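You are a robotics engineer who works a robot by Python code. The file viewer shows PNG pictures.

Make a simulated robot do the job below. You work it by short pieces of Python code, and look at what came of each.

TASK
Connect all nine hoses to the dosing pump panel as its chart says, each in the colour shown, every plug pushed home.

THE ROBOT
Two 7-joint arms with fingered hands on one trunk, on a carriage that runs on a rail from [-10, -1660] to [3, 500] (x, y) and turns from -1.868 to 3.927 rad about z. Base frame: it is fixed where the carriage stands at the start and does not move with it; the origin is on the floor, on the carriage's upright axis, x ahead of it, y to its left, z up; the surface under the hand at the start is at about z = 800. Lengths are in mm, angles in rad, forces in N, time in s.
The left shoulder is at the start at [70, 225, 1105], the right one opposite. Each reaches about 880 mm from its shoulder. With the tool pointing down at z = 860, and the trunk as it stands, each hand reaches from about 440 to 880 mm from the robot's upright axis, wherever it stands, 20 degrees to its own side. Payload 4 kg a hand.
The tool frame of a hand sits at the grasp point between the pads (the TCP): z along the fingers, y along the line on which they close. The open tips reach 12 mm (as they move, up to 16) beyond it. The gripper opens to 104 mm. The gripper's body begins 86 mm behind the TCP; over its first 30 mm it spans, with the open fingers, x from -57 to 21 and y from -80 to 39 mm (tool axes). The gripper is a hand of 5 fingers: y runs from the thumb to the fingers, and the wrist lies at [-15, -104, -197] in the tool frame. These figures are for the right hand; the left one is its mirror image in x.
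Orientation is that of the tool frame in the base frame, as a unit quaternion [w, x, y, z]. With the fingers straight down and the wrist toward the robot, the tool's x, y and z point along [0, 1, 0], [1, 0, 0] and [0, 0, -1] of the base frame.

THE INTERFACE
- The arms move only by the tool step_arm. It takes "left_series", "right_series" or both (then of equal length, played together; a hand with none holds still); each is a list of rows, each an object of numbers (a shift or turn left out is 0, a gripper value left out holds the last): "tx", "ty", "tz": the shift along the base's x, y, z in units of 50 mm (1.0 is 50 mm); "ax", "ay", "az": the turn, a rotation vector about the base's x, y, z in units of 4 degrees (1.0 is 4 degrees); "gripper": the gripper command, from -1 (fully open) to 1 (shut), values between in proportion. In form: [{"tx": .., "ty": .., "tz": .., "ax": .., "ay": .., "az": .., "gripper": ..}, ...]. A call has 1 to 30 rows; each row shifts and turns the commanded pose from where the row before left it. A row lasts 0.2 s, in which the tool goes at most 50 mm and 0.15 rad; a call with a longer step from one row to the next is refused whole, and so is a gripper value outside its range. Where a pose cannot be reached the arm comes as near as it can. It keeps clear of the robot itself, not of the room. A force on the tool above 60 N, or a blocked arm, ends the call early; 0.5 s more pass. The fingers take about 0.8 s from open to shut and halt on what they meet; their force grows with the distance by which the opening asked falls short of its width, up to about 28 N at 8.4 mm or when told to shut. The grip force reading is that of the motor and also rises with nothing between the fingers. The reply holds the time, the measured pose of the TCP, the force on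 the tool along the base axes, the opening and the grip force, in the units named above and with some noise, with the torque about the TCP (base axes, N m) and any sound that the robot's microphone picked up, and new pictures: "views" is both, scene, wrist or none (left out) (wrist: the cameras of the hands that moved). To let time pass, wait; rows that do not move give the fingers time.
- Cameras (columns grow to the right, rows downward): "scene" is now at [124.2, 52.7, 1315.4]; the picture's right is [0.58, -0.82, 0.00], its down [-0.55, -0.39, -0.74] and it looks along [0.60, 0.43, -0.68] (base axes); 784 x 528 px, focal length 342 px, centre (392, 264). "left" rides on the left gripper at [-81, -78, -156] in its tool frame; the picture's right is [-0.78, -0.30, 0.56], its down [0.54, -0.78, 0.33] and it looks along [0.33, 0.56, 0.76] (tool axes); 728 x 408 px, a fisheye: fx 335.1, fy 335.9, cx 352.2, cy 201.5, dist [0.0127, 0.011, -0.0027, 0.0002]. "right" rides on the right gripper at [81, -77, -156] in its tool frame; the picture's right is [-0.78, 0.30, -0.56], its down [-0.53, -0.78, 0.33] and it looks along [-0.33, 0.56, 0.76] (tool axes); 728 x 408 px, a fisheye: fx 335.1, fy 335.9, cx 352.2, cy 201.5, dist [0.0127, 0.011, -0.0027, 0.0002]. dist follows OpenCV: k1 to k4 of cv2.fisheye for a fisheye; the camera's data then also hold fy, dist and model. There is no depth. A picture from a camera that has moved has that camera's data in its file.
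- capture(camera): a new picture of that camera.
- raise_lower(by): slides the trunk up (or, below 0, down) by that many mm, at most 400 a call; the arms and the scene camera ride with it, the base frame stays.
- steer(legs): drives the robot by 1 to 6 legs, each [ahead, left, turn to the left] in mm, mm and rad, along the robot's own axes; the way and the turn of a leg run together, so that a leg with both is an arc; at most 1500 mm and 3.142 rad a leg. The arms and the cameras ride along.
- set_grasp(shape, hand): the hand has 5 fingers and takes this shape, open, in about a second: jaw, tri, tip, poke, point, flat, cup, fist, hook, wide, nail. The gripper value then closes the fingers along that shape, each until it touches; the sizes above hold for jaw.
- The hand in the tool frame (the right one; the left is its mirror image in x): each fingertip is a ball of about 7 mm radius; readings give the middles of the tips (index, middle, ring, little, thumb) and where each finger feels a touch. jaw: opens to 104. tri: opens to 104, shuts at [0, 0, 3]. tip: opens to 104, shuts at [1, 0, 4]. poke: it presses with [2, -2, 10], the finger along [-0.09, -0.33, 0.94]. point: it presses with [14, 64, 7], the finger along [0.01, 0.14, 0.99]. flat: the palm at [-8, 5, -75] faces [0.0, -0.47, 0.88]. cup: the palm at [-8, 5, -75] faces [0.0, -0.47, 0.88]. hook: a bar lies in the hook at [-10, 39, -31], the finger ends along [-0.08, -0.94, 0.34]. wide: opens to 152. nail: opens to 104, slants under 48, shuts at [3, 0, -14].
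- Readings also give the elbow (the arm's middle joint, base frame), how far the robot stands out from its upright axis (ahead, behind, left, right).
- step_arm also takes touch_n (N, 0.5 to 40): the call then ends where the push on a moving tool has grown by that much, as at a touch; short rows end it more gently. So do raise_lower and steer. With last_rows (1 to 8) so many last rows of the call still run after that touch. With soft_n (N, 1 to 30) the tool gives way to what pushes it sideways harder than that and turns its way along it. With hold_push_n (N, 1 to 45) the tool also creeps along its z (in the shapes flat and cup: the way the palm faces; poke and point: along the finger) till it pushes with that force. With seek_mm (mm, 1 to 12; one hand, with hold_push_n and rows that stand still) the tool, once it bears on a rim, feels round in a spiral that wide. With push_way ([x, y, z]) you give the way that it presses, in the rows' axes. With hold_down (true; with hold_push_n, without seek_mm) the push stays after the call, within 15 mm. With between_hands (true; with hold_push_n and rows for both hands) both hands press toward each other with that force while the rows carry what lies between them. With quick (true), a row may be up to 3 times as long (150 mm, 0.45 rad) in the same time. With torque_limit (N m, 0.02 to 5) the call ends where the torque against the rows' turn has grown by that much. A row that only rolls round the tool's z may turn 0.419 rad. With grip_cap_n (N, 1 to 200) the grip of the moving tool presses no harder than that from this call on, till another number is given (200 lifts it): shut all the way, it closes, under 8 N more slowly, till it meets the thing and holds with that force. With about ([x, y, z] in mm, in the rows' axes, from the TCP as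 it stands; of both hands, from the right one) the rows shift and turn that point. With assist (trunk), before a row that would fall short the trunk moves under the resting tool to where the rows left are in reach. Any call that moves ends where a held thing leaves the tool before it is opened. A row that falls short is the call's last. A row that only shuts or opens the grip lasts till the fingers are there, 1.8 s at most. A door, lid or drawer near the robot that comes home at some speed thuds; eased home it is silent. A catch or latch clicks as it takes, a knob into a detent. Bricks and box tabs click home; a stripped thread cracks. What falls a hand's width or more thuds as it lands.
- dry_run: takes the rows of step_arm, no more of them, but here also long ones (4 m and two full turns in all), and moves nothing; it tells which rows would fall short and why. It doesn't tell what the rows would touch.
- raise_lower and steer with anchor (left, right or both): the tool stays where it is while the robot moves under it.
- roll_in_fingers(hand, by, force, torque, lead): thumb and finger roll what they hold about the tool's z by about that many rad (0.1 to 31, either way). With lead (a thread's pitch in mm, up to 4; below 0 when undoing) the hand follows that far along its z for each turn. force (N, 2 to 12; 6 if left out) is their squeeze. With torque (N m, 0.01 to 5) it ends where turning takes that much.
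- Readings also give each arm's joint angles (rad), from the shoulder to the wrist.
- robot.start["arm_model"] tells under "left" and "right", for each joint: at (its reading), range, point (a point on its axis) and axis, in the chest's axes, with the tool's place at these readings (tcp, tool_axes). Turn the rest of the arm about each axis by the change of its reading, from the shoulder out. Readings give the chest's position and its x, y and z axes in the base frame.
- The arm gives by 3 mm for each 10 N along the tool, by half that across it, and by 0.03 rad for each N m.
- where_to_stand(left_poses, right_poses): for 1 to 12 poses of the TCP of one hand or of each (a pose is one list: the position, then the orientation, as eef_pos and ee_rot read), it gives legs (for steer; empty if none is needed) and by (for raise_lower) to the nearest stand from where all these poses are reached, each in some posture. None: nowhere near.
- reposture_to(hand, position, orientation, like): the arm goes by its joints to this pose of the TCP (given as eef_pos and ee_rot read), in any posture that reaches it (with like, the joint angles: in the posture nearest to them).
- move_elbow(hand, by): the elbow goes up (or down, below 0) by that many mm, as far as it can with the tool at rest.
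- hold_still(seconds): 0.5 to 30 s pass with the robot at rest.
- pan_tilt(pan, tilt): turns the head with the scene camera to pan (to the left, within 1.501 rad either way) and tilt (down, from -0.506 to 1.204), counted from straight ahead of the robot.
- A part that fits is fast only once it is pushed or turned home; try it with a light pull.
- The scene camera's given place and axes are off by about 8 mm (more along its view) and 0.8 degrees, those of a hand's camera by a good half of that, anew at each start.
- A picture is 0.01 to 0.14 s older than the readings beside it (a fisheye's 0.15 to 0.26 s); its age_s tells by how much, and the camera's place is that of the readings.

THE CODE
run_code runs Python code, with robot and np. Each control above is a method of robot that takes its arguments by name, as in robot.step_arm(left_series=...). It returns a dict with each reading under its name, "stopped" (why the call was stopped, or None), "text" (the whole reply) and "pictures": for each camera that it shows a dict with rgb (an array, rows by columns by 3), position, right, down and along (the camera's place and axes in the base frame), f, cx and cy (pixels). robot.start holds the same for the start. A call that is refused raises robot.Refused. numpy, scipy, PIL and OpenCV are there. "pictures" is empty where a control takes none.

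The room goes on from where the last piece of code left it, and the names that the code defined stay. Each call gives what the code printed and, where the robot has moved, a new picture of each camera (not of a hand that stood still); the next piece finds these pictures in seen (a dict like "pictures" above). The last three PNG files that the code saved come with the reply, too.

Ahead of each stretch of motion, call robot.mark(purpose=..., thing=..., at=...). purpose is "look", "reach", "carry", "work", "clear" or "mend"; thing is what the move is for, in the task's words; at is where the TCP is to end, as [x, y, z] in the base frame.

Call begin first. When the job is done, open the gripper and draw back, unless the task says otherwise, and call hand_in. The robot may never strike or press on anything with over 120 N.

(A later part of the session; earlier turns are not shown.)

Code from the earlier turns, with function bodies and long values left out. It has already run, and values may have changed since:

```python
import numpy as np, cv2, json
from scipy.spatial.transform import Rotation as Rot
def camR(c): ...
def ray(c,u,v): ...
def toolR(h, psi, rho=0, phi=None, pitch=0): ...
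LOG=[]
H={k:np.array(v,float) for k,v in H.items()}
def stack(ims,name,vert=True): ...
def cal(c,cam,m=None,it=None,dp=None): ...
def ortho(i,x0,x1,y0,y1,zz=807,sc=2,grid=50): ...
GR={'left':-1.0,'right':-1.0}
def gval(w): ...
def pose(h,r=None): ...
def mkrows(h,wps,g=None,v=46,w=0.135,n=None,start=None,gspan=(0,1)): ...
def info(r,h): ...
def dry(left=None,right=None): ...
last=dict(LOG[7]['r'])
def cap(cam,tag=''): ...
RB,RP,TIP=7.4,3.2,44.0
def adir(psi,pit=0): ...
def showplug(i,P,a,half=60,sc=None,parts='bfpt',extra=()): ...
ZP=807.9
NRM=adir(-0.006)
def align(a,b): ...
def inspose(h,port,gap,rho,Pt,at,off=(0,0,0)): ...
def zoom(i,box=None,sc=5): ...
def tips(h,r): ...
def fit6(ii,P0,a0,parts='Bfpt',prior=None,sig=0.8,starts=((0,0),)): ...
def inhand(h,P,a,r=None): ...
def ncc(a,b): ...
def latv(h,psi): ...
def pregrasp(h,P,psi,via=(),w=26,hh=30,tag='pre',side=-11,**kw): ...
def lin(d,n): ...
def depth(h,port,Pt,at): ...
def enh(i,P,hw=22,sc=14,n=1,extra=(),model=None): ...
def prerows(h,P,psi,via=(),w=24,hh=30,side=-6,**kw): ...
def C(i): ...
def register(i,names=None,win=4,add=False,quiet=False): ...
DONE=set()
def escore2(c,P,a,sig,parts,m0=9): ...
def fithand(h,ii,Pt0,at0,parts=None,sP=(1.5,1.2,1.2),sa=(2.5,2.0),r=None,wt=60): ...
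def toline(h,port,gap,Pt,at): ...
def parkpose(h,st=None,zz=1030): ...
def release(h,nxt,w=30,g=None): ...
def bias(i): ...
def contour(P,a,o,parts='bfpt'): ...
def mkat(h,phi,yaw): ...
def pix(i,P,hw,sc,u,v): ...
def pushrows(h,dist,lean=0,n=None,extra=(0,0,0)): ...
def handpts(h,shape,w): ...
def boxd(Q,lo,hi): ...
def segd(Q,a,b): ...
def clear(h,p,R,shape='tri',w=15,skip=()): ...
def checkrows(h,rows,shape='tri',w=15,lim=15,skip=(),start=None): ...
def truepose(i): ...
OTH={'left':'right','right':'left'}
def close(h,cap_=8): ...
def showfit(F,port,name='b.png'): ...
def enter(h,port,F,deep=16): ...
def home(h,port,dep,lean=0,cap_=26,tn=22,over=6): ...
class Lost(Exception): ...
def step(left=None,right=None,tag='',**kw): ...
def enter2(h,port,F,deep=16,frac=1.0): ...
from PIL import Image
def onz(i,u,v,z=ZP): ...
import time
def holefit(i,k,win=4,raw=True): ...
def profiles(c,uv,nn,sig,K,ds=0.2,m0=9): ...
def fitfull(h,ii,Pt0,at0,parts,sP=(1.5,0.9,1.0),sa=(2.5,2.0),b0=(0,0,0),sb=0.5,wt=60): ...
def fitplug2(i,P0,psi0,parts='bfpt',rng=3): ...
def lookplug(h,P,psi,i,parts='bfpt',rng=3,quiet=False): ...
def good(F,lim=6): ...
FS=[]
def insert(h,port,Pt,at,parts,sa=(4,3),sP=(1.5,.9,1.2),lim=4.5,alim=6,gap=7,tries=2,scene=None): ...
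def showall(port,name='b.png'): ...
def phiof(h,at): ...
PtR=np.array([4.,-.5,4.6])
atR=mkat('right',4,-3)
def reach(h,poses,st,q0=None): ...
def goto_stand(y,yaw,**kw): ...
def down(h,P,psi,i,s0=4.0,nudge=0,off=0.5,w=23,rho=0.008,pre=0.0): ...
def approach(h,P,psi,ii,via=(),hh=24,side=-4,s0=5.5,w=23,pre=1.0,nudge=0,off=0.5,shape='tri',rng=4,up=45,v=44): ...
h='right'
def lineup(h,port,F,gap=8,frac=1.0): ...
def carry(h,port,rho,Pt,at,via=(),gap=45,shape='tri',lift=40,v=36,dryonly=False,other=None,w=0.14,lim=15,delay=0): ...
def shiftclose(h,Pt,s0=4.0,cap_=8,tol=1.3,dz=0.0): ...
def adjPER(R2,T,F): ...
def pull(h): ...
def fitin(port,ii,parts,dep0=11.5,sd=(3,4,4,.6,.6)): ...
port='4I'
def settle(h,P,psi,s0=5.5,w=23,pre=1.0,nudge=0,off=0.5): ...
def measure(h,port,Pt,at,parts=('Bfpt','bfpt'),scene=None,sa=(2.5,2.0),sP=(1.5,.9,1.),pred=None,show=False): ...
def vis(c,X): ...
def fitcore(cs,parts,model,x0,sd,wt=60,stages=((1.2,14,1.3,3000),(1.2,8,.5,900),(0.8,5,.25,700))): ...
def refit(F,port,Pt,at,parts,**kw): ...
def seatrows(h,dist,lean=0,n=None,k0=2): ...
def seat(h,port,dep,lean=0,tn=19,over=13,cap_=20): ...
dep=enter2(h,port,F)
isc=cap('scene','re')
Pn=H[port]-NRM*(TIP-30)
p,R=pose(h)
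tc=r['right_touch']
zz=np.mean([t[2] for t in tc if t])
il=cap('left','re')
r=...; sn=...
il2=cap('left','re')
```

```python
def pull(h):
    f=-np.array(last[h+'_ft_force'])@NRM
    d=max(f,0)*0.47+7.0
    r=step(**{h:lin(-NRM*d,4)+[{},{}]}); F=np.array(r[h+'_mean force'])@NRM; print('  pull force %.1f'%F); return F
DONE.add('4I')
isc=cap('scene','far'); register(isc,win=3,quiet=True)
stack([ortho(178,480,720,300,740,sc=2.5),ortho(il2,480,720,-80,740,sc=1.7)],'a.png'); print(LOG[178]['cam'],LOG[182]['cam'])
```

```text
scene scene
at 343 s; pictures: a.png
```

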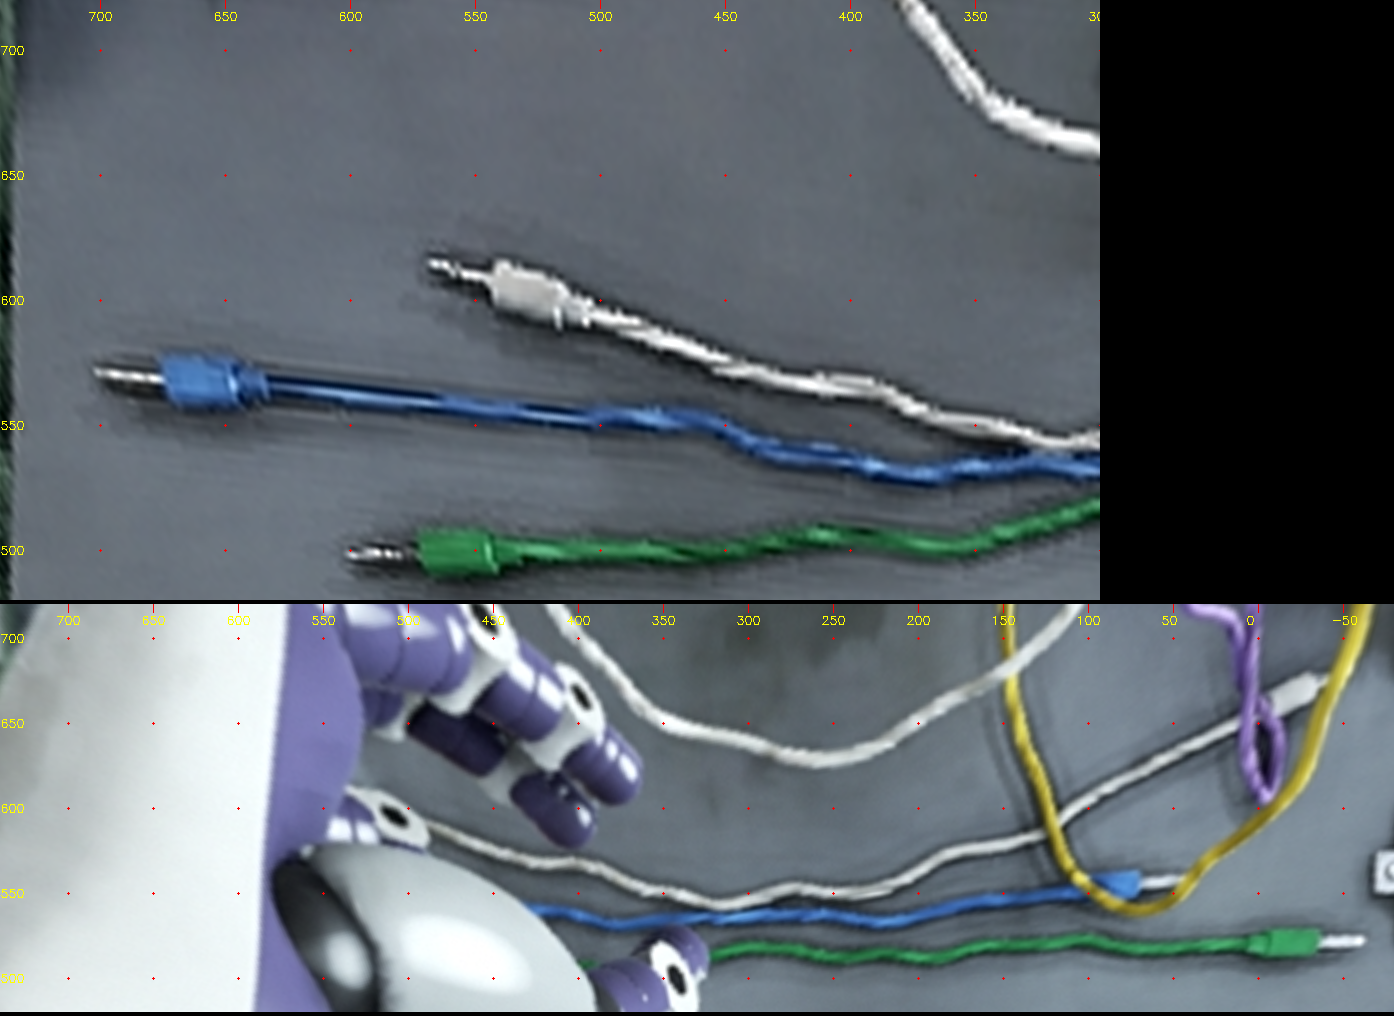

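```python
def goon(h,port,P,psi,via,other=None,w=26,oth_n=13,side=-4,hh=24,up=(0,0,55),shape='tri',pre_back=True,v=44,thing='',odelay=1):
    p,R=pose(h); out=-R[:,2]; GR0=GR[h]; GR[h]=gval(w)
    Rg=toolR(h,psi); T=np.array([P[0],P[1],ZP+4+hh])-adir(psi)*4+side*latv(h,psi)
    wp=[(p+out*22-NRM*16,R,14),(p+out*36-NRM*70,R,35)]+list(via)+[(T+up,Rg,50),(T,Rg)]
    rows=[dict(gripper=gval(w)),{}]+mkrows(h,wp,v=v,g=gval(24),gspan=(.5,.9)); GR[h]=GR0; a={h:rows}
    if other is not None:
        lr=mkrows(OTH[h],other,n=oth_n); a[OTH[h]]=[{}]*odelay+lr+[{}]*(len(rows)-len(lr)-odelay)
    print(len(rows)); checkrows(h,rows,shape,w,lim=15,skip=(port,),start=(p,R)); t=dry(**a)['text']; print(t.split('\n')[0][:200])
    if 'every row' not in t: return None
    robot.mark(purpose="reach",thing=thing,at=[float(P[0]),float(P[1]),812.])
    return step(**a)
P,psi,sc_=fitplug2(178,np.array([604,528.]),np.radians(76),'bfpt',3); print(P,np.degrees(psi),sc_)
LPARK=(np.array([390,720,1050.]),pose('left')[1])
r=step(right=lin(-NRM*2,1)+[{},{}]); print(r['right_mean force'])
THING='white hose plug to MANIFOLD D'
r=goon(h,'4I',P,psi,[(np.array([555,190,1065.]),toolR(h,np.radians(30),0.5,np.radians(6)),80),(np.array([545,420,990.]),toolR(h,np.radians(65),0.1),70)],other=[LPARK],up=(-15,-15,55),thing='left plug of the second white hose'); port='D'
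if r and not r['stopped']: P,psi,Pt=settle(h,P,psi,s0=6.0)
```

```text
[601.43 525.89 807.9 ] 72.53766282732616 0.6222264285491859
right t 344.4 p [747.9, 56.9, 988.0] F [2.0, -1.0, 0.8] T [-0.05, 0.15, -0.16] w 7.8 gf 23.9 q [ 1.24  1.13 -1.15  1.09  1.55 -1.45  1.9 ] elb [391.8, -84.5, 1186.4] stop: None
    ['left_mean force: [-0.07, 0.33, 0.14]', 'right_mean force: [0.62, -0.72, -0.05]', 'right_touch: [[9.2, 7.3, 4.5], [-5.8, 5.6, 2.7], -, -, [0.2, -7.4, 2.6]]', "right joints allow a turn about the tool's z of: [0.698, -1.222]"]
[0.62, -0.72, -0.05]
21
  rows 21 ['n/a'] near: {'panel': (4.0, 0, 0)}
every row is in reach
left t 349.7 p [390.0, 719.5, 1050.6] F [0.2, -0.8, -0.5] T [0.0, 0.0, 0.02] w 30.9 gf 0.0 q [ 0.9   1.37 -0.9   2.24  1.12 -0.9   1.28] elb [-51.4, 900.9, 1186.8] stop: None
    ["left joints allow a turn about the tool's z of: [0.524, -1.92]", "right joints allow a turn about the tool's z of: [1.047, -1.396]"]
right t 349.7 p [595.8, 523.2, 835.2] F [0.5, 0.3, -0.3] T [-0.02, -0.02, 0.01] w 25.3 gf 0.1 q [ 1.29  0.15 -1.77  1.29  0.73 -1.44  2.01] elb [459.8, 222.6, 1130.3] stop: None
    ["left joints allow a turn about the tool's z of: [0.524, -1.92]", "right joints allow a turn about the tool's z of: [1.047, -1.396]"]
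  plug [600.68 526.81 807.9 ] psi 74.7 sc 0.42 in tool [ 4.92  3.93 29.01] bias [-0.77 -1.73  1.35]
right t 350.9 p [599.6, 522.8, 813.7] F [0.0, -0.3, 0.8] T [0.01, 0.02, 0.0] w 23.7 gf 0.0 q [ 1.26  0.15 -1.78  1.25  0.69 -1.37  1.98] elb [458.1, 225.9, 1119.8] stop: None
    ["right joints allow a turn about the tool's z of: [1.047, -1.396]"]
right t 352.2 p [600.8, 522.4, 813.9] F [-0.7, -0.7, 2.2] T [0.0, -0.06, -0.01] w 23.1 gf 0.1 q [ 1.26  0.14 -1.78  1.24  0.69 -1.37  1.98] elb [455.9, 222.1, 1118.2] stop: stopped in row 4 (right hand): the force on the tool changed by as much as was asked; the commanded pose now lies on the row's line, as far along as the tool got
    ['right_touch: [-, [-12.0, 15.3, 11.7], -, -, -]', "right joints allow a turn about the tool's z of: [1.047, -1.396]", "stopped in row 4 (right hand): the force on the tool changed by as much as was asked; the commanded pose now lies on the row's line, as far along as the tool got"]
  plug [601.47 526.99 807.9 ] psi 75.1 sc 0.37 in tool [ 3.96 -0.31  6.39] bias [-0.17  0.25  0.09]
at 352 s; pictures: scene, right, left, a.png
```

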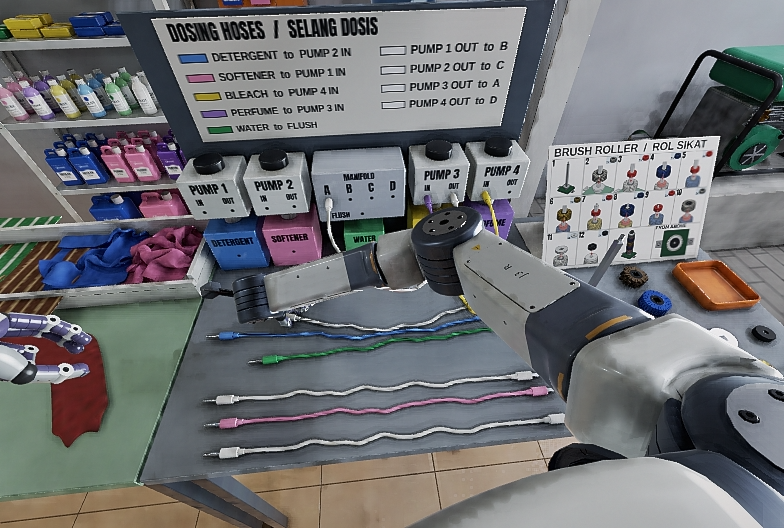

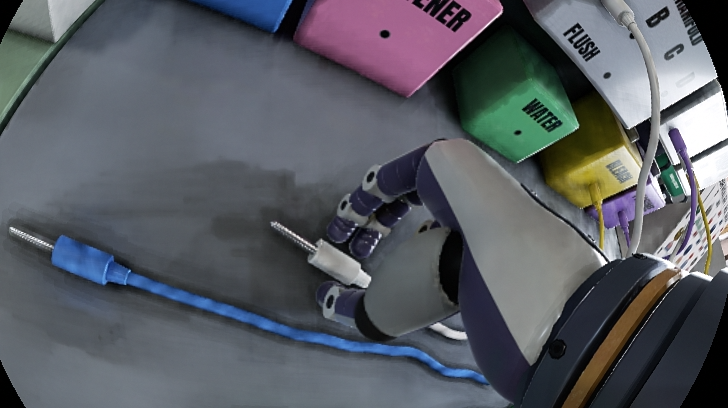

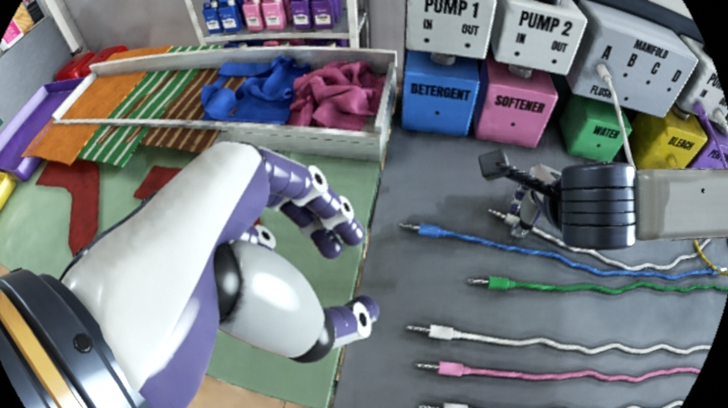

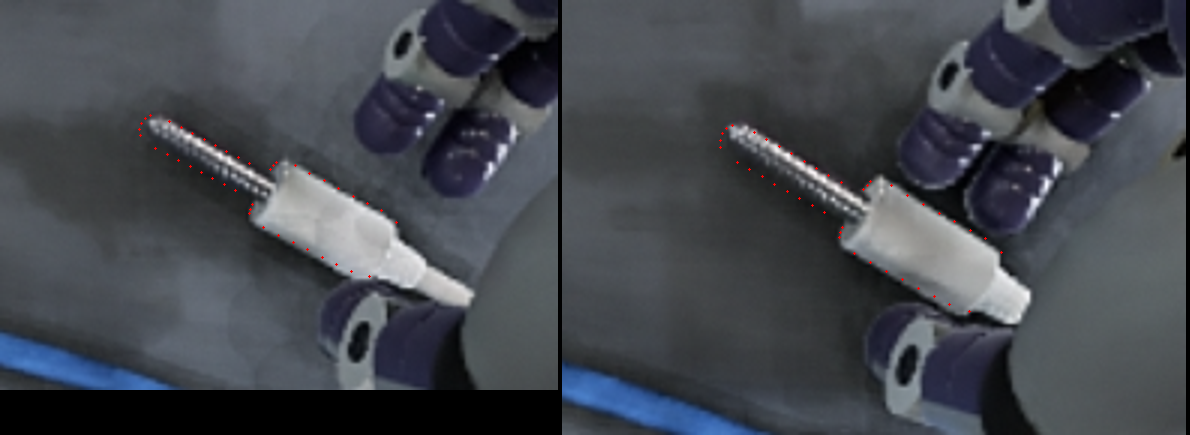

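```python
def insert(h,port,Pt,at,parts,sa=(3,2.5),sP=(.8,.7,.7),lim=3.5,alim=5,gap=9,tries=1,scene='r',parts2=None):
    FS.clear(); F=measure(h,port,Pt,at,parts,sa=sa,sP=sP,scene=scene); FS.append(F)
    for k in range(tries):
        for _ in range(2):
            if F['sc'][0]<0.25 or np.abs(F['ae']).max()>9: print('  POOR FIT'); return None,F
            if np.abs(F['d'][1:]).max()<lim and np.abs(F['ae']).max()<alim and F['d'][0]>-22: break
            T=lineup(h,port,F,gap=gap); F=measure(h,port,F['Pt'],F['at'],parts2 or parts,pred=T,sa=(1.2,1.2),sP=(.4,.5,.5),scene=scene); FS.append(F)
        dep=enter2(h,port,F)
        if dep>6: return dep,F
        step(**{h:lin(-NRM*(max(dep,0)+7),2)}); F=measure(h,port,F['Pt'],F['at'],parts,sa=(2,2),sP=(1,.6,.7),scene=scene); FS.append(F)
    return None,F
def measure(h,port,Pt,at,parts=('Bfpt','bfpt'),scene=None,sa=(2.5,2.0),sP=(1.5,.9,1.),pred=None,show=False):
    ii=[cap(h,'m')]+([cap(OTH[h],'m')] if len(parts)>1 else []); parts=list(parts)
    if scene: ii.append(cap('scene','m')); parts.append(scene)
    names=[k for k in H if k not in DONE and np.linalg.norm(H[k]-H[port])<215]
    ob=register(ii[0],names=names,win=7)
    for i in ii[1:]: register(i,names=[k for k in H if k not in DONE and np.linalg.norm(H[k]-H[port])<520],win=2.5,quiet=True)
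    b0=np.zeros(3); sb=0.6 if len(ob)>1 else 1.1
    if not ob:
        sb=1.5
        if pred is not None: p,R=truepose(ii[0]); b0=0.65*(pred-p); print('  pred-read',pred-p)
    F=fitfull(h,ii,Pt,at,parts,sP=sP,sa=sa,b0=b0,sb=sb)
    if F['sc'][0]<0.3:
        F2=fitfull(h,ii,Pt,at,parts,sP=(1.5,1.1,.9),sa=(4,4),b0=b0,sb=sb)
        if F2['sc'].sum()>F['sc'].sum()+0.08: F=F2
    F['ii']=ii; F['d']=F['P']+F['a']*TIP-H[port]; F['reg']=bool(ob); F['ae']=np.degrees(F['a']-NRM)[1:]
    print('  t',last['time'],'tip-hole',F['d'],'axis err deg',F['ae'])
    if show: showfit(F,port)
    return F
def touchprior(h,Pt,tc): return np.array([Pt[0],((tc[0][1]+tc[1][1])/2+tc[4][1])/2-0.3,4.2])
def inview(port,dep=11):
    ims=[]; Pn=H[port]-NRM*(TIP-dep)
    for cam in (OTH[h],'scene'):
        i=cap(cam,'in'); register(i,win=3,quiet=True); ims.append(enh(i,Pn+NRM*5,26,10,model=(Pn,NRM)))
    stack(ims,'a.png',False)
via=[(np.array([555,440,935.]),toolR(h,np.radians(55),0.2),70),(np.array([570,320,1010.]),toolR(h,np.radians(20),0.65),60)]
oth=[(np.array([450,560,1050.]),pose('left')[1])]
carry(h,port,0.85,PtR,atR,via=via,lift=22,dryonly=True,lim=25,other=oth,delay=5)
tc,Pt,at=shiftclose(h,Pt,s0=4.6,dz=1.0); print(tc)
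dep=None; FS.clear()
try:
    assert tc and tc[0] and tc[1] and tc[4]
    Pt=touchprior(h,Pt,tc); at=mkat(h,2,-1)
    r=carry(h,port,0.85,Pt,at,via=via,lift=22,other=oth,delay=5,gap=50)
    if r is not None and not r['stopped']:
        dep,F=insert(h,port,Pt,at,('Bfpt','bfpt'),parts2=('bfpt','bfpt'))
        if dep: inview(port)
finally: showall(port)
```

```text
at home: {'panel': (3.0, 0)}
['every row is in reach']
  rows 15 ['every row is in reach'] near: {}
['every row is in reach']
right t 353.7 p [600.5, 523.4, 811.9] F [0.5, -0.1, 3.3] T [-0.04, -0.07, -0.01] w 12.1 gf 7.7 q [ 1.25  0.14 -1.78  1.24  0.69 -1.37  1.98] elb [455.7, 220.5, 1120.0] stop: None
    ['right_touch: [[9.9, 8.1, 4.5], [-10.0, 8.9, 6.9], -, -, [0.2, -6.5, 4.3]]', "right joints allow a turn about the tool's z of: [1.047, -1.396]"]
  held [2.54 0.92 3.66] [1.   0.01 0.07] s 2.8 sc 0.40
[[9.9, 8.1, 4.5], [-10.0, 8.9, 6.9], None, None, [0.2, -6.5, 4.3]]
left t 357.2 p [450.0, 561.4, 1049.9] F [-0.6, 0.2, 0.5] T [-0.02, 0.02, 0.02] w 30.9 gf 0.1 q [ 1.02  0.79 -1.02  2.28  0.73 -1.37  1.65] elb [123.2, 855.7, 1105.2] stop: None
    ['right_touch: [[9.5, 6.7, 4.5], [-9.6, 6.6, 4.3], -, -, [-1.4, -7.1, 4.2]]', "left joints allow a turn about the tool's z of: [0.873, -1.571]", "right joints allow a turn about the tool's z of: [1.047, -1.745]"]
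right t 357.2 p [671.6, 270.2, 997.7] F [0.2, 0.2, 0.0] T [-0.02, -0.03, 0.02] w 10.1 gf 8.0 q [ 1.25  0.94 -1.16  1.5   1.49 -1.53  2.47] elb [426.4, -35.9, 1169.9] stop: None
    ['right_touch: [[9.5, 6.7, 4.5], [-9.6, 6.6, 4.3], -, -, [-1.4, -7.1, 4.2]]', "left joints allow a turn about the tool's z of: [0.873, -1.571]", "right joints allow a turn about the tool's z of: [1.047, -1.745]"]
  reg 199 right ['B', 'C', 'D'] shift [-0.38 -0.99 -1.07] rot [ 0.45  0.69 -0.63] rms 0.24
  fit [ 2.84 -2.09  5.22  1.93 -0.72  0.42  0.61  0.62] sc [0.3  0.4  0.57]
  t 357.2 tip-hole [-51.6    1.36  -0.26] axis err deg [-0.17 -0.23]
right t 358.5 p [716.2, 269.5, 997.2] F [-0.7, 0.2, 0.5] T [0.05, -0.01, 0.02] w 10.1 gf 7.8 q [ 1.29  0.85 -1.16  1.29  1.47 -1.55  2.35] elb [443.9, -7.8, 1167.9] stop: None
    ['right_touch: [[8.9, 6.9, 3.7], [-9.0, 7.4, 4.2], -, -, [-1.3, -6.4, 3.5]]', "right joints allow a turn about the tool's z of: [1.222, -1.745]"]
  no holes in 202
  pred-read [-2.04 -1.27  0.1 ]
  fit [ 2.77 -2.07  5.08  2.13 -1.67 -0.42 -2.29 -0.22] sc [0.17 0.31 0.56]
  fit [ 4.45  1.05  4.52  0.8   1.17 -1.06 -0.73  0.61] sc [0.29 0.33 0.56]
  t 358.5 tip-hole [-6.51 -3.71 -1.69] axis err deg [-2.14 -0.44]
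right t 359.3 p [712.4, 271.1, 999.0] F [1.3, 0.2, -0.1] T [-0.04, -0.01, 0.01] w 9.8 gf 8.0 q [ 1.29  0.84 -1.16  1.29  1.47 -1.55  2.32] elb [444.0, -5.6, 1165.9] stop: None
    ['right_touch: [[8.6, 6.5, 5.1], [-8.5, 7.3, 3.8], -, -, [-0.7, -7.6, 4.1]]', "right joints allow a turn about the tool's z of: [1.222, -1.571]"]
  no holes in 205
  pred-read [ 0.28 -0.38  0.12]
  fit [ 4.34  1.16  4.48  1.47 -0.08  1.15 -0.57 -0.05] sc [0.33 0.28 0.5 ]
  t 359.3 tip-hole [-8.24  0.49 -0.06] axis err deg [0.98 0.24]
right t 361.8 p [735.1, 270.1, 998.1] F [-1.4, -0.8, -0.2] T [-0.04, 0.01, -0.02] w 9.1 gf 8.2 q [ 1.31  0.79 -1.16  1.17  1.46 -1.55  2.26] elb [454.2, 8.5, 1171.8] stop: stopped in row 8 (right hand): the force on the tool changed by as much as was asked; the commanded pose now lies on the row's line, as far along as the tool got
    ['right_touch: [[9.8, 6.9, 5.1], [-8.9, 7.5, 4.6], -, -, [-1.9, -8.4, 4.4]]', "right joints allow a turn about the tool's z of: [0.873, -1.571]", "stopped in row 8 (right hand): the force on the tool changed by as much as was asked; the commanded pose now lies on the row's line, as far along as the tool got"]
  depth 14.5
at 362 s; pictures: scene, right, left, a.png, b.png
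```

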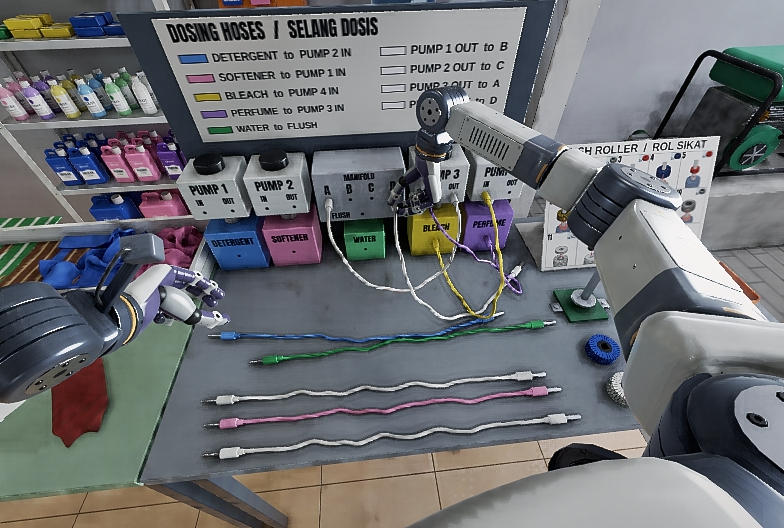

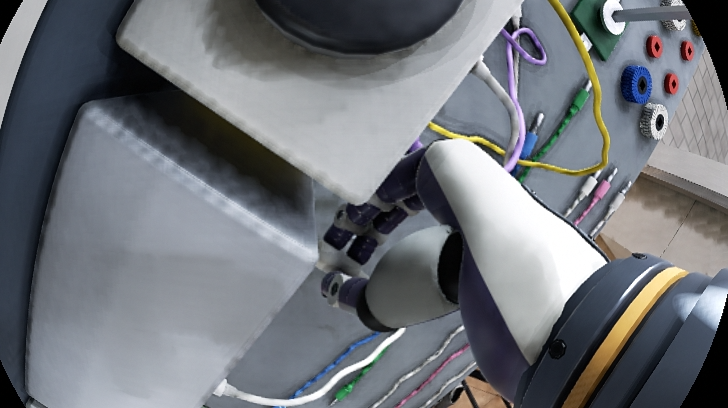

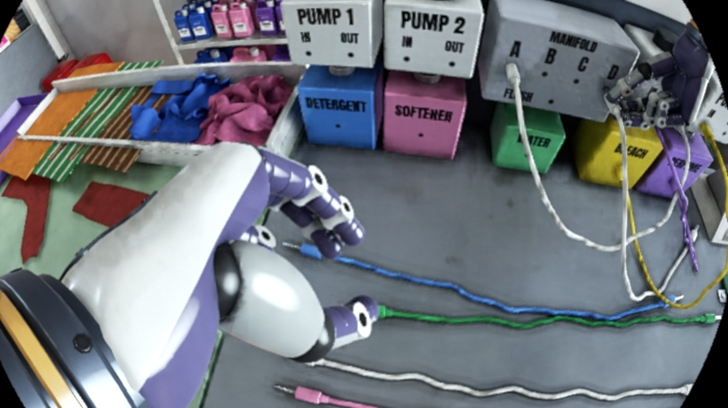

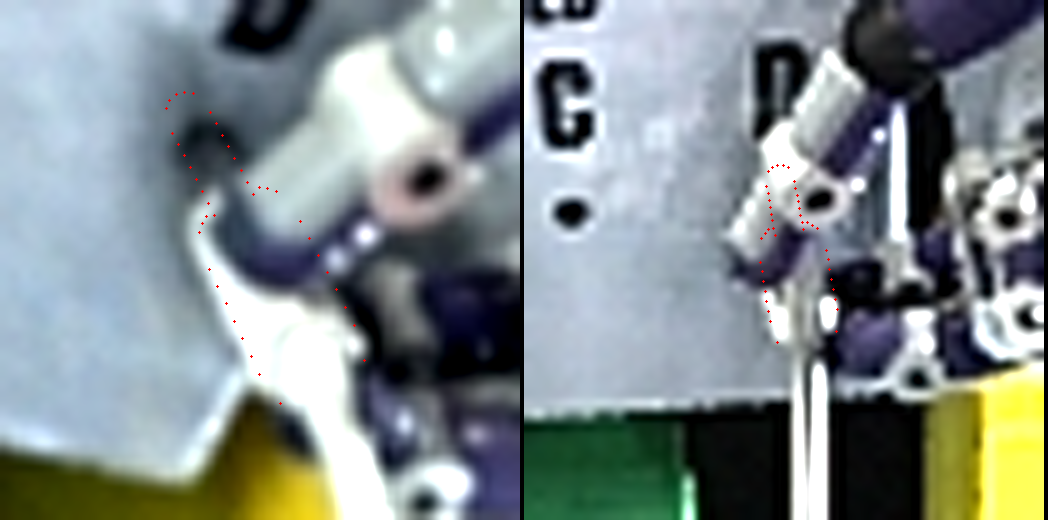

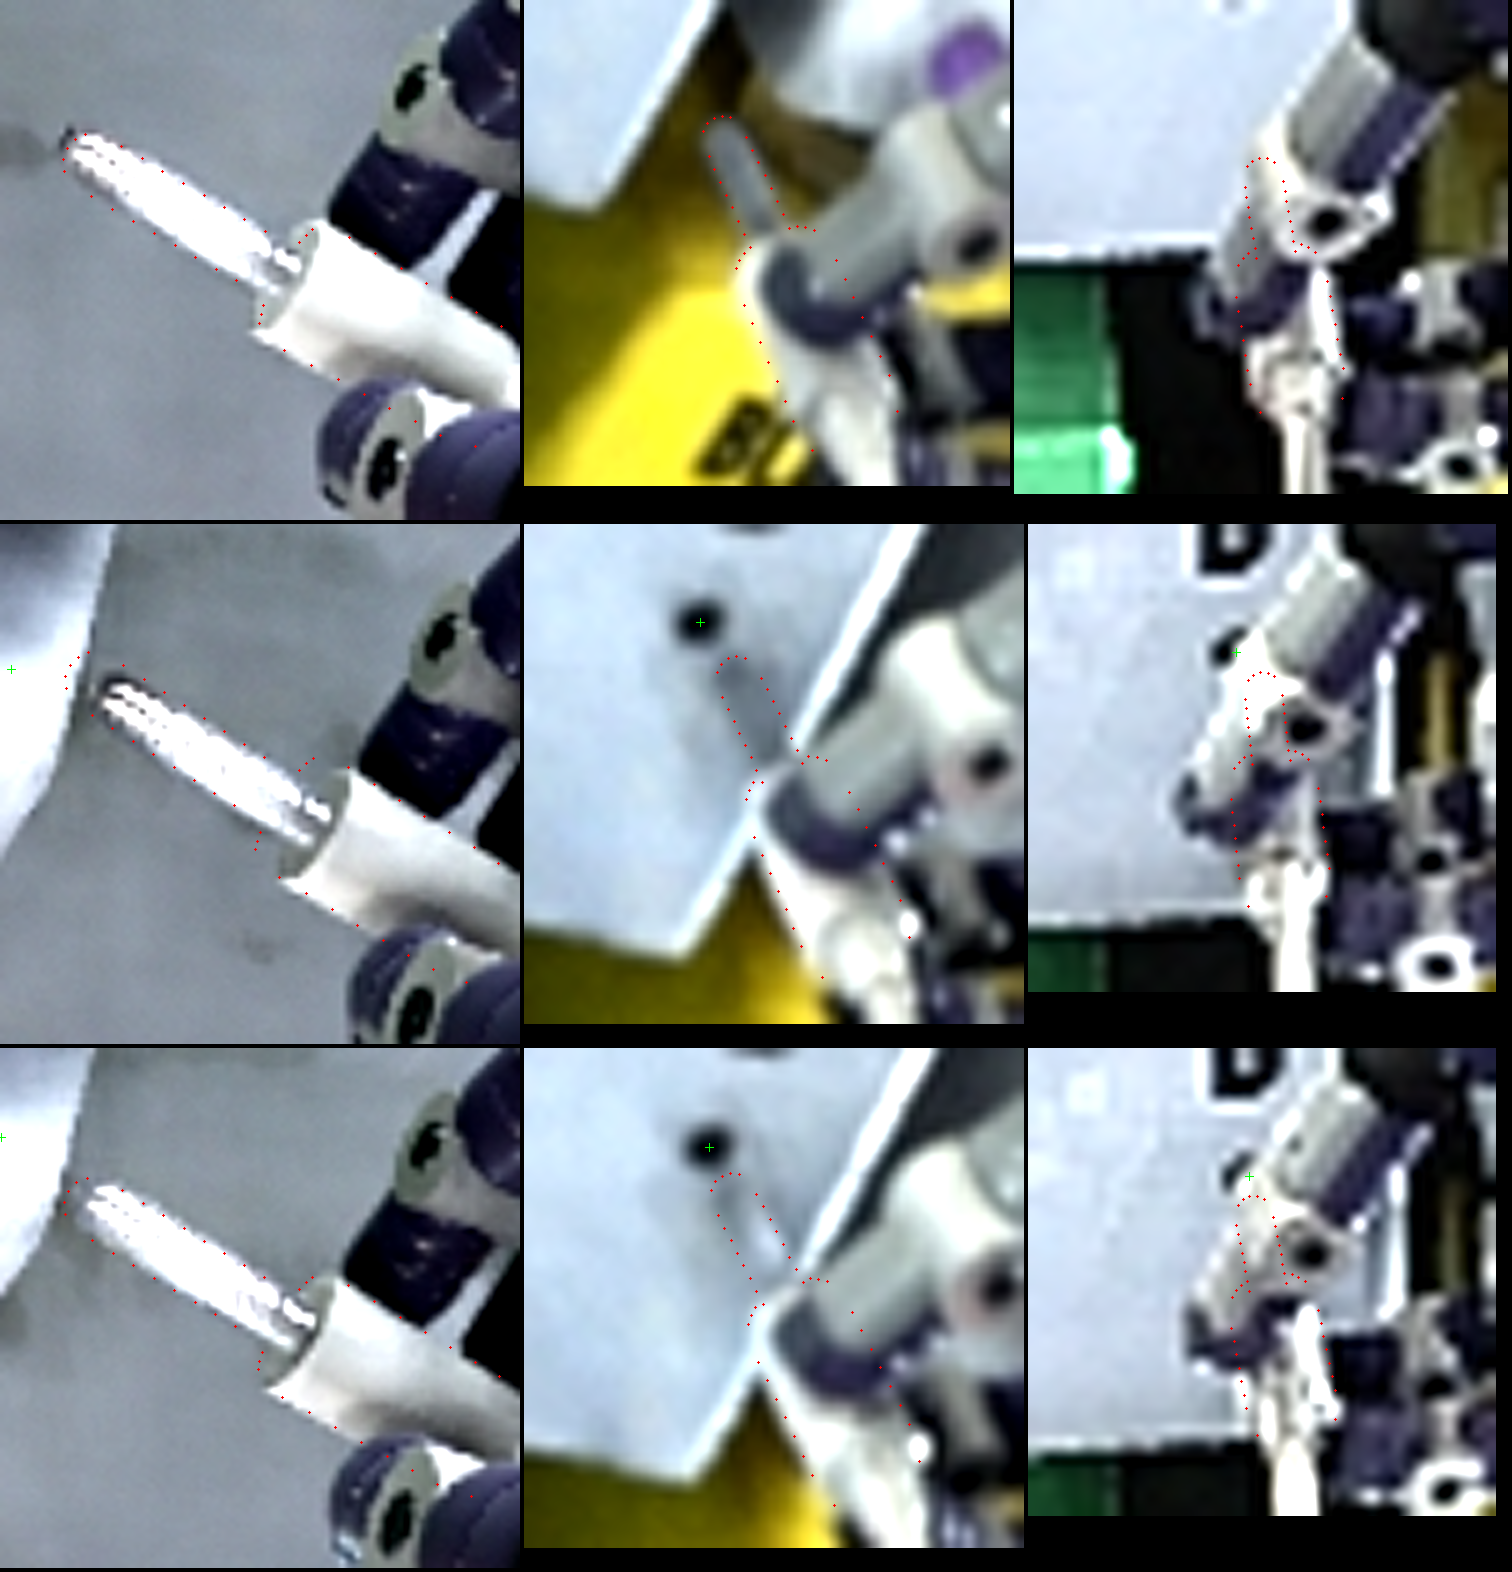

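```python
def seat(h,port,dep,lean=0,tn=20,over=15,cap_=26):
    d=30-dep+over; r=step(**{h:seatrows(h,d,lean,n=int(np.ceil(d/4.9)))},touch_n=tn,grip_cap_n=cap_); sn='snap' in r['text']; print('  SNAP' if sn else '  no snap'); return sn
sn=seat(h,port,12.5,lean=6)
if sn: pf=pull(h)
inview(port,30)
for hh in('right','left'):
    A=[]
    for k,e in enumerate(LOG):
        if e['cam']==hh and k>100:
            p,R=pose(hh,e['r']); c=e['c']; A.append(np.r_[R.T@(np.array(c['position'])-p),np.degrees(Rot.from_matrix(R.T@camR(c)).as_rotvec())])
    A=np.array(A); print(hh,A.mean(0),A.std(0))
rr=robot.capture(camera='right'); print(rr.keys(),rr['text'][:300])
```

```text
right t 364.0 p [757.8, 270.3, 998.1] F [-4.3, -2.5, 0.2] T [-0.04, 0.01, 0.04] w 9.2 gf 25.9 q [ 1.31  0.77 -1.16  1.13  1.4  -1.51  2.31] elb [456.9, 19.3, 1167.4] stop: stopped in row 7 (right hand): the force on the tool changed by as much as was asked; the commanded pose now lies on the row's line, as far along as the tool got
    ['right_touch: [[6.9, 7.2, 3.4], [-11.7, 6.7, 4.0], -, -, [-4.0, -7.9, 3.2]]', "right joints allow a turn about the tool's z of: [0.873, -1.745]", 'heard: snap', "stopped in row 7 (right hand): the force on the tool changed by as much as was asked; the commanded pose now lies on the row's line, as far along as the tool got"]
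  SNAP
right t 365.2 p [754.6, 270.7, 997.9] F [10.1, -1.4, -0.3] T [-0.02, -0.05, 0.04] w 8.7 gf 25.9 q [ 1.3   0.79 -1.15  1.19  1.39 -1.49  2.35] elb [449.7, 8.2, 1165.3] stop: None
    ['left_mean force: [-0.64, 0.13, 0.61]', 'right_mean force: [10.18, -1.71, 0.22]', 'right_touch: [[8.1, 9.2, 3.6], [-10.8, 6.7, 4.0], -, -, [-1.7, -7.1, 3.0]]', "right joints allow a turn about the tool's z of: [0.873, -1.745]"]
  pull force 10.2
right [  81.05  -78.1  -155.94  -38.64   38.49  143.62] [0.85 0.81 0.93 0.1  0.1  0.07]
left [ -80.83  -77.06 -155.39  -38.53  -38.53 -143.62] [0.93 0.98 0.69 0.12 0.1  0.08]
dict_keys(['stopped', 'text', 'taken', 'pictures']) taken
at 365 s; pictures: scene, right, a.png
```

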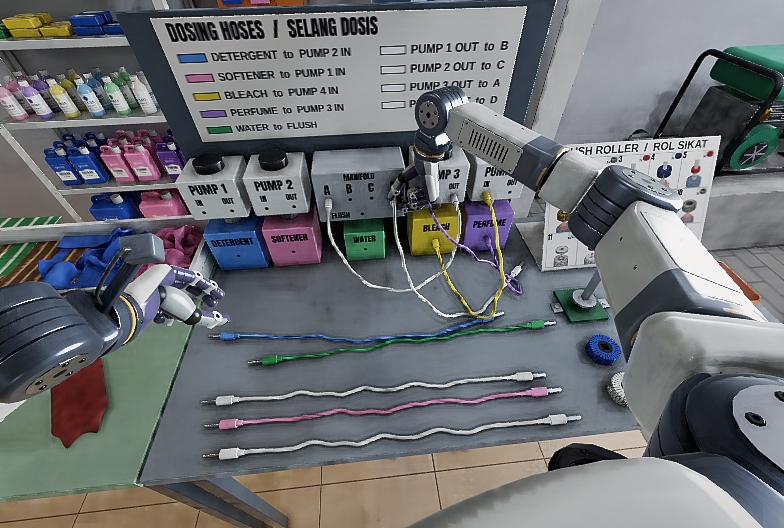

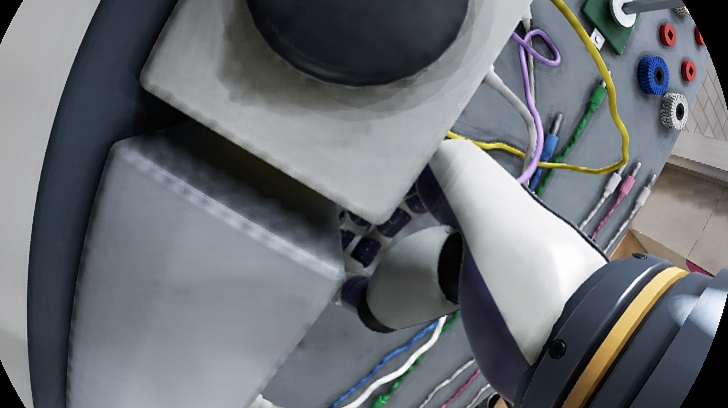

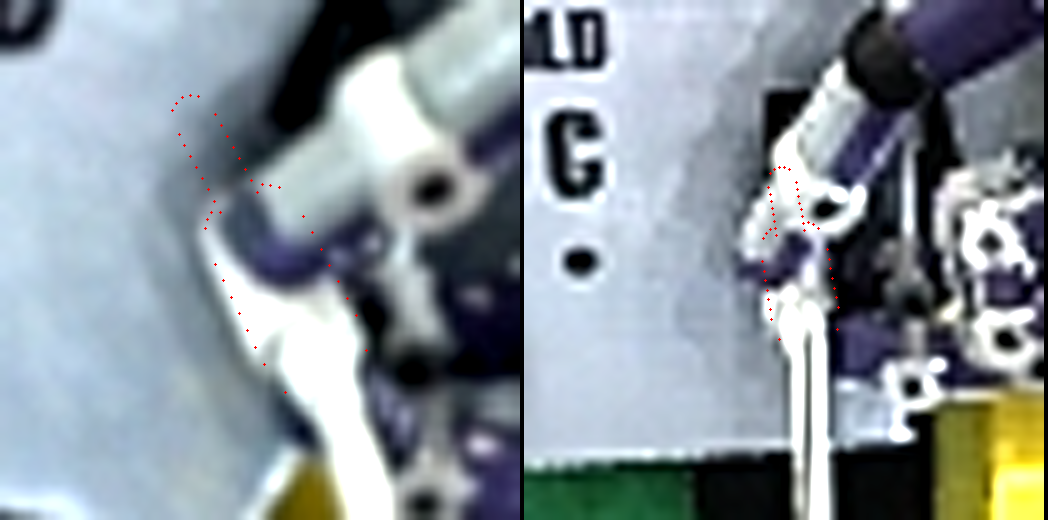

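```python
DONE.add('D')
MT={}
for hh in('left','right'):
    c=robot.start['pictures'][hh]; p,R=pose(hh,robot.start); U_,_,Vt=np.linalg.svd(camR(c)); MT[hh]=(R.T@(np.array(c['position'])-p),R.T@U_@Vt); print(MT[hh][0])
def truepose(i):
    c0=cal(LOG[i]['c'],LOG[i]['cam']); c1=C(i); raw=LOG[i]['c']; m,Rm=MT[LOG[i]['cam']]; U_,_,Vt=np.linalg.svd(camR(raw)); R=U_@Vt@Rm.T; p=np.array(raw['position'])-R@m
    D=camR(c1)@camR(c0).T
    return c1['position']+D@(p-c0['position']),D@R
for k in (199,202,205): print(truepose(k)[0],pose('right',LOG[k]['r'])[0])
def pull(h):
    f=-np.array(last[h+'_ft_force'])@NRM
    d=max(f,0)*0.6+3.6
    r=step(**{h:lin(-NRM*d,3)+[{},{}]}); F=np.array(r[h+'_mean force'])@NRM; print('  pull force %.1f'%F); return F
def curve3(ia,A,ib,B):
    B=np.array(B,float); Bd=np.vstack([np.linspace(B[k],B[k+1],25,endpoint=False) for k in range(len(B)-1)]); rb=[ray(C(ib),*u) for u in Bd]; out=[]; A=np.array(A,float); cost=[];pts=[]
    for u in A:
        o,d=ray(C(ia),*u); d=d/np.linalg.norm(d); row=[];pr=[]
        for o2,d2 in rb:
            d2=d2/np.linalg.norm(d2); t=np.linalg.lstsq(np.c_[d,-d2],o2-o,rcond=None)[0]; X=o+d*t[0]; row.append(np.linalg.norm(X-o2-d2*t[1])); pr.append(X)
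        cost.append(row);pts.append(pr)
    cost=np.array(cost)+12*np.abs(np.linspace(0,1,len(A))[:,None]-np.linspace(0,1,len(rb))[None])
    return np.array([pts[k][cost[k].argmin()] for k in range(len(A))])
il=len(LOG)-2; isc=len(LOG)-1; print([ (k,LOG[k]['cam'],LOG[k]['tag']) for k in range(len(LOG)-4,len(LOG))])
il,isc=[max(k for k in range(len(LOG)) if LOG[k]['cam']==c_ and LOG[k]['tag']=='in') for c_ in('left','scene')]
W1=curve3(isc,[(329,208),(328,222),(333,243),(345,262),(357,279),(375,285),(400,290),(415,288),(432,277),(445,268)],il,[(514,80),(520,110),(526,150),(535,185),(547,215),(565,233),(590,243),(615,248),(640,235),(660,225),(675,200)]); print(W1.round())
W2=curve3(isc,[(394,215),(397,240),(404,265),(412,288),(430,307),(450,317)],il,[(622,125),(626,180),(625,240),(628,285),(636,298),(660,292)]); print(W2.round())
PHI=np.radians(30); PtT=np.array([3.3,-.7,5.6]); atT=mkat('right',30,0)
ps=[(np.array([499,557,812.]),toolR('right',np.pi/2)),inspose('right','WAT',14,.5,PtT,atT),inspose('right','WAT',-33,.5,PtT,mkat('right',36,0)),(np.array([565,660,812.]),toolR('right',np.pi/2)),(np.array([490,780,825.]),toolR('right',1.2)),inspose('right','DET',14,.5,PtT,atT),inspose('right','DET',-33,.5,PtT,mkat('right',36,0))]
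PHI=np.radians(4); ps+=[(np.array([378,616,812.]),toolR('right',np.pi/2)),inspose('right','1I',50,.85,PtR,atR),inspose('right','1I',-33,.85,PtR,mkat('right',8,0))]
for y in (420,500):
    for yaw in (0.2,0.35,0.5,0.7,0.9):
        for z in (1226,1300): print(y,yaw,z,reach('right',ps,(y,yaw,z),q0=[1.0,0.3,-1.3,1.5,0.5,-1.4,1.8])[0])
```

```text
[ -81.9  -77.8 -155.5]
[  82.6  -78.9 -155.3]
[671.16 269.39 996.57] [671.6 270.2 997.7]
[713.46 266.58 996.16] [716.2 269.5 997.2]
[711.9  268.31 997.85] [712.4 271.1 999. ]
[(208, 'left', 'in'), (209, 'scene', 'in'), (210, 'left', 'in'), (211, 'scene', 'in')]
[[749. 415. 991.]
 [702. 416. 990.]
 [660. 408. 968.]
 [636. 388. 933.]
 [604. 366. 913.]
 [545. 330. 957.]
 [602. 276. 868.]
 [592. 245. 882.]
 [608. 206. 894.]
 [618. 177. 909.]]
[[ 696.  278. 1000.]
 [ 648.  277.  973.]
 [ 607.  267.  940.]
 [ 569.  256.  911.]
 [ 514.  229.  915.]
 [ 545.  174.  831.]]
420 0.2 1226 [ 0.72  0.4   0.48  0.47  0.01 -0.4  -0.4   0.28 -0.08 -0.19]
420 0.2 1300 [ 0.68  0.5   0.46  0.41 -0.17 -0.35 -0.41  0.33 -0.09 -0.22]
420 0.35 1226 [ 0.6   0.37  0.5   0.61  0.17  0.1  -0.09  0.23  0.39 -0.11]
420 0.35 1300 [ 0.79  0.53  0.5   0.56  0.12 -0.07 -0.17  0.41  0.34 -0.14]
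420 0.5 1226 [0.5  0.35 0.51 0.72 0.29 0.28 0.17 0.25 0.28 0.44]
420 0.5 1300 [ 0.7   0.54  0.52  0.67  0.26  0.19 -0.06  0.43  0.39  0.25]
420 0.7 1226 [ 0.38  0.34  0.49  0.72  0.41  0.33  0.35  0.26 -0.04  0.21]
420 0.7 1300 [0.58 0.53 0.51 0.78 0.41 0.35 0.27 0.42 0.18 0.46]
420 0.9 1226 [0.28 0.32 0.47 0.58 0.46 0.33 0.36 0.26 0.1  0.23]
420 0.9 1300 [0.49 0.52 0.49 0.78 0.49 0.37 0.39 0.41 0.02 0.23]
500 0.2 1226 [ 0.57  0.42  0.56  0.66  0.23  0.17 -0.05  0.29  0.41 -0.09]
500 0.2 1300 [ 0.77  0.59  0.54  0.6   0.2  -0.04 -0.14  0.5   0.37 -0.12]
500 0.35 1226 [0.47 0.39 0.55 0.77 0.34 0.31 0.26 0.31 0.34 0.51]
500 0.35 1300 [0.67 0.59 0.57 0.72 0.32 0.28 0.1  0.5  0.41 0.4 ]
500 0.5 1226 [0.38 0.36 0.53 0.7  0.42 0.35 0.35 0.32 0.15 0.45]
500 0.5 1300 [0.59 0.58 0.57 0.8  0.42 0.36 0.3  0.49 0.31 0.52]
500 0.7 1226 [ 0.28  0.35  0.53  0.56  0.49  0.33  0.38  0.24 -0.04  0.09]
500 0.7 1300 [0.5  0.57 0.56 0.76 0.51 0.39 0.4  0.44 0.1  0.43]
500 0.9 1226 [ 0.22 -0.16 -0.3   0.45  0.49  0.34  0.37  0.13  0.08  0.26]
500 0.9 1300 [0.44 0.58 0.55 0.65 0.56 0.39 0.4  0.34 0.   0.37]
at 365 s; pictures: none, as the robot has not moved
```

```python
MT['right']=(np.array([81.05,-77.9,-155.9]),Rot.from_rotvec(np.radians([-38.64,38.49,143.62])).as_matrix()); MT['left']=(np.array([-80.85,-77.3,-155.5]),Rot.from_rotvec(np.radians([-38.53,-38.53,-143.62])).as_matrix())
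t=time.time(); rr=robot.capture(camera='right'); print(time.time()-t,{k:v for k,v in rr['pictures']['right'].items() if k!='rgb'})
for k in (199,202,205): print(truepose(k)[0],pose('right',LOG[k]['r'])[0],np.degrees(Rot.from_matrix(truepose(k)[1]@pose('right',LOG[k]['r'])[1].T).as_rotvec()))
# flushness of the plugs seen from above
stack([zoom(199,(330,0,560,190),5),zoom(183,(100,80,330,400),3)],'a.png',False)
Image.fromarray(ortho(isc,400,720,-80,740,sc=1.7)).save('b.png')
```

```text
1.4844307899475098 {'position': array([ 814.1,  196.6, 1166.8]), 'right': array([-0.84, -0.53,  0.07]), 'down': array([-0.49,  0.81,  0.32]), 'along': array([-0.22,  0.23, -0.95]), 'f': 335.1, 'cx': 352.2, 'cy': 201.5, 'fy': 335.9, 'dist': array([ 0.01,  0.01, -0.  ,  0.  ]), 'model': 'fisheye', 'age_s': 0.169}
[672.38 270.68 997.23] [671.6 270.2 997.7] [ 0.07 -0.16  0.01]
[714.67 267.87 996.82] [716.2 269.5 997.2] [-0.02 -0.08 -0.04]
[713.07 269.64 998.52] [712.4 271.1 999. ] [-0.03 -0.02  0.07]
at 365 s; pictures: a.png, b.png
```

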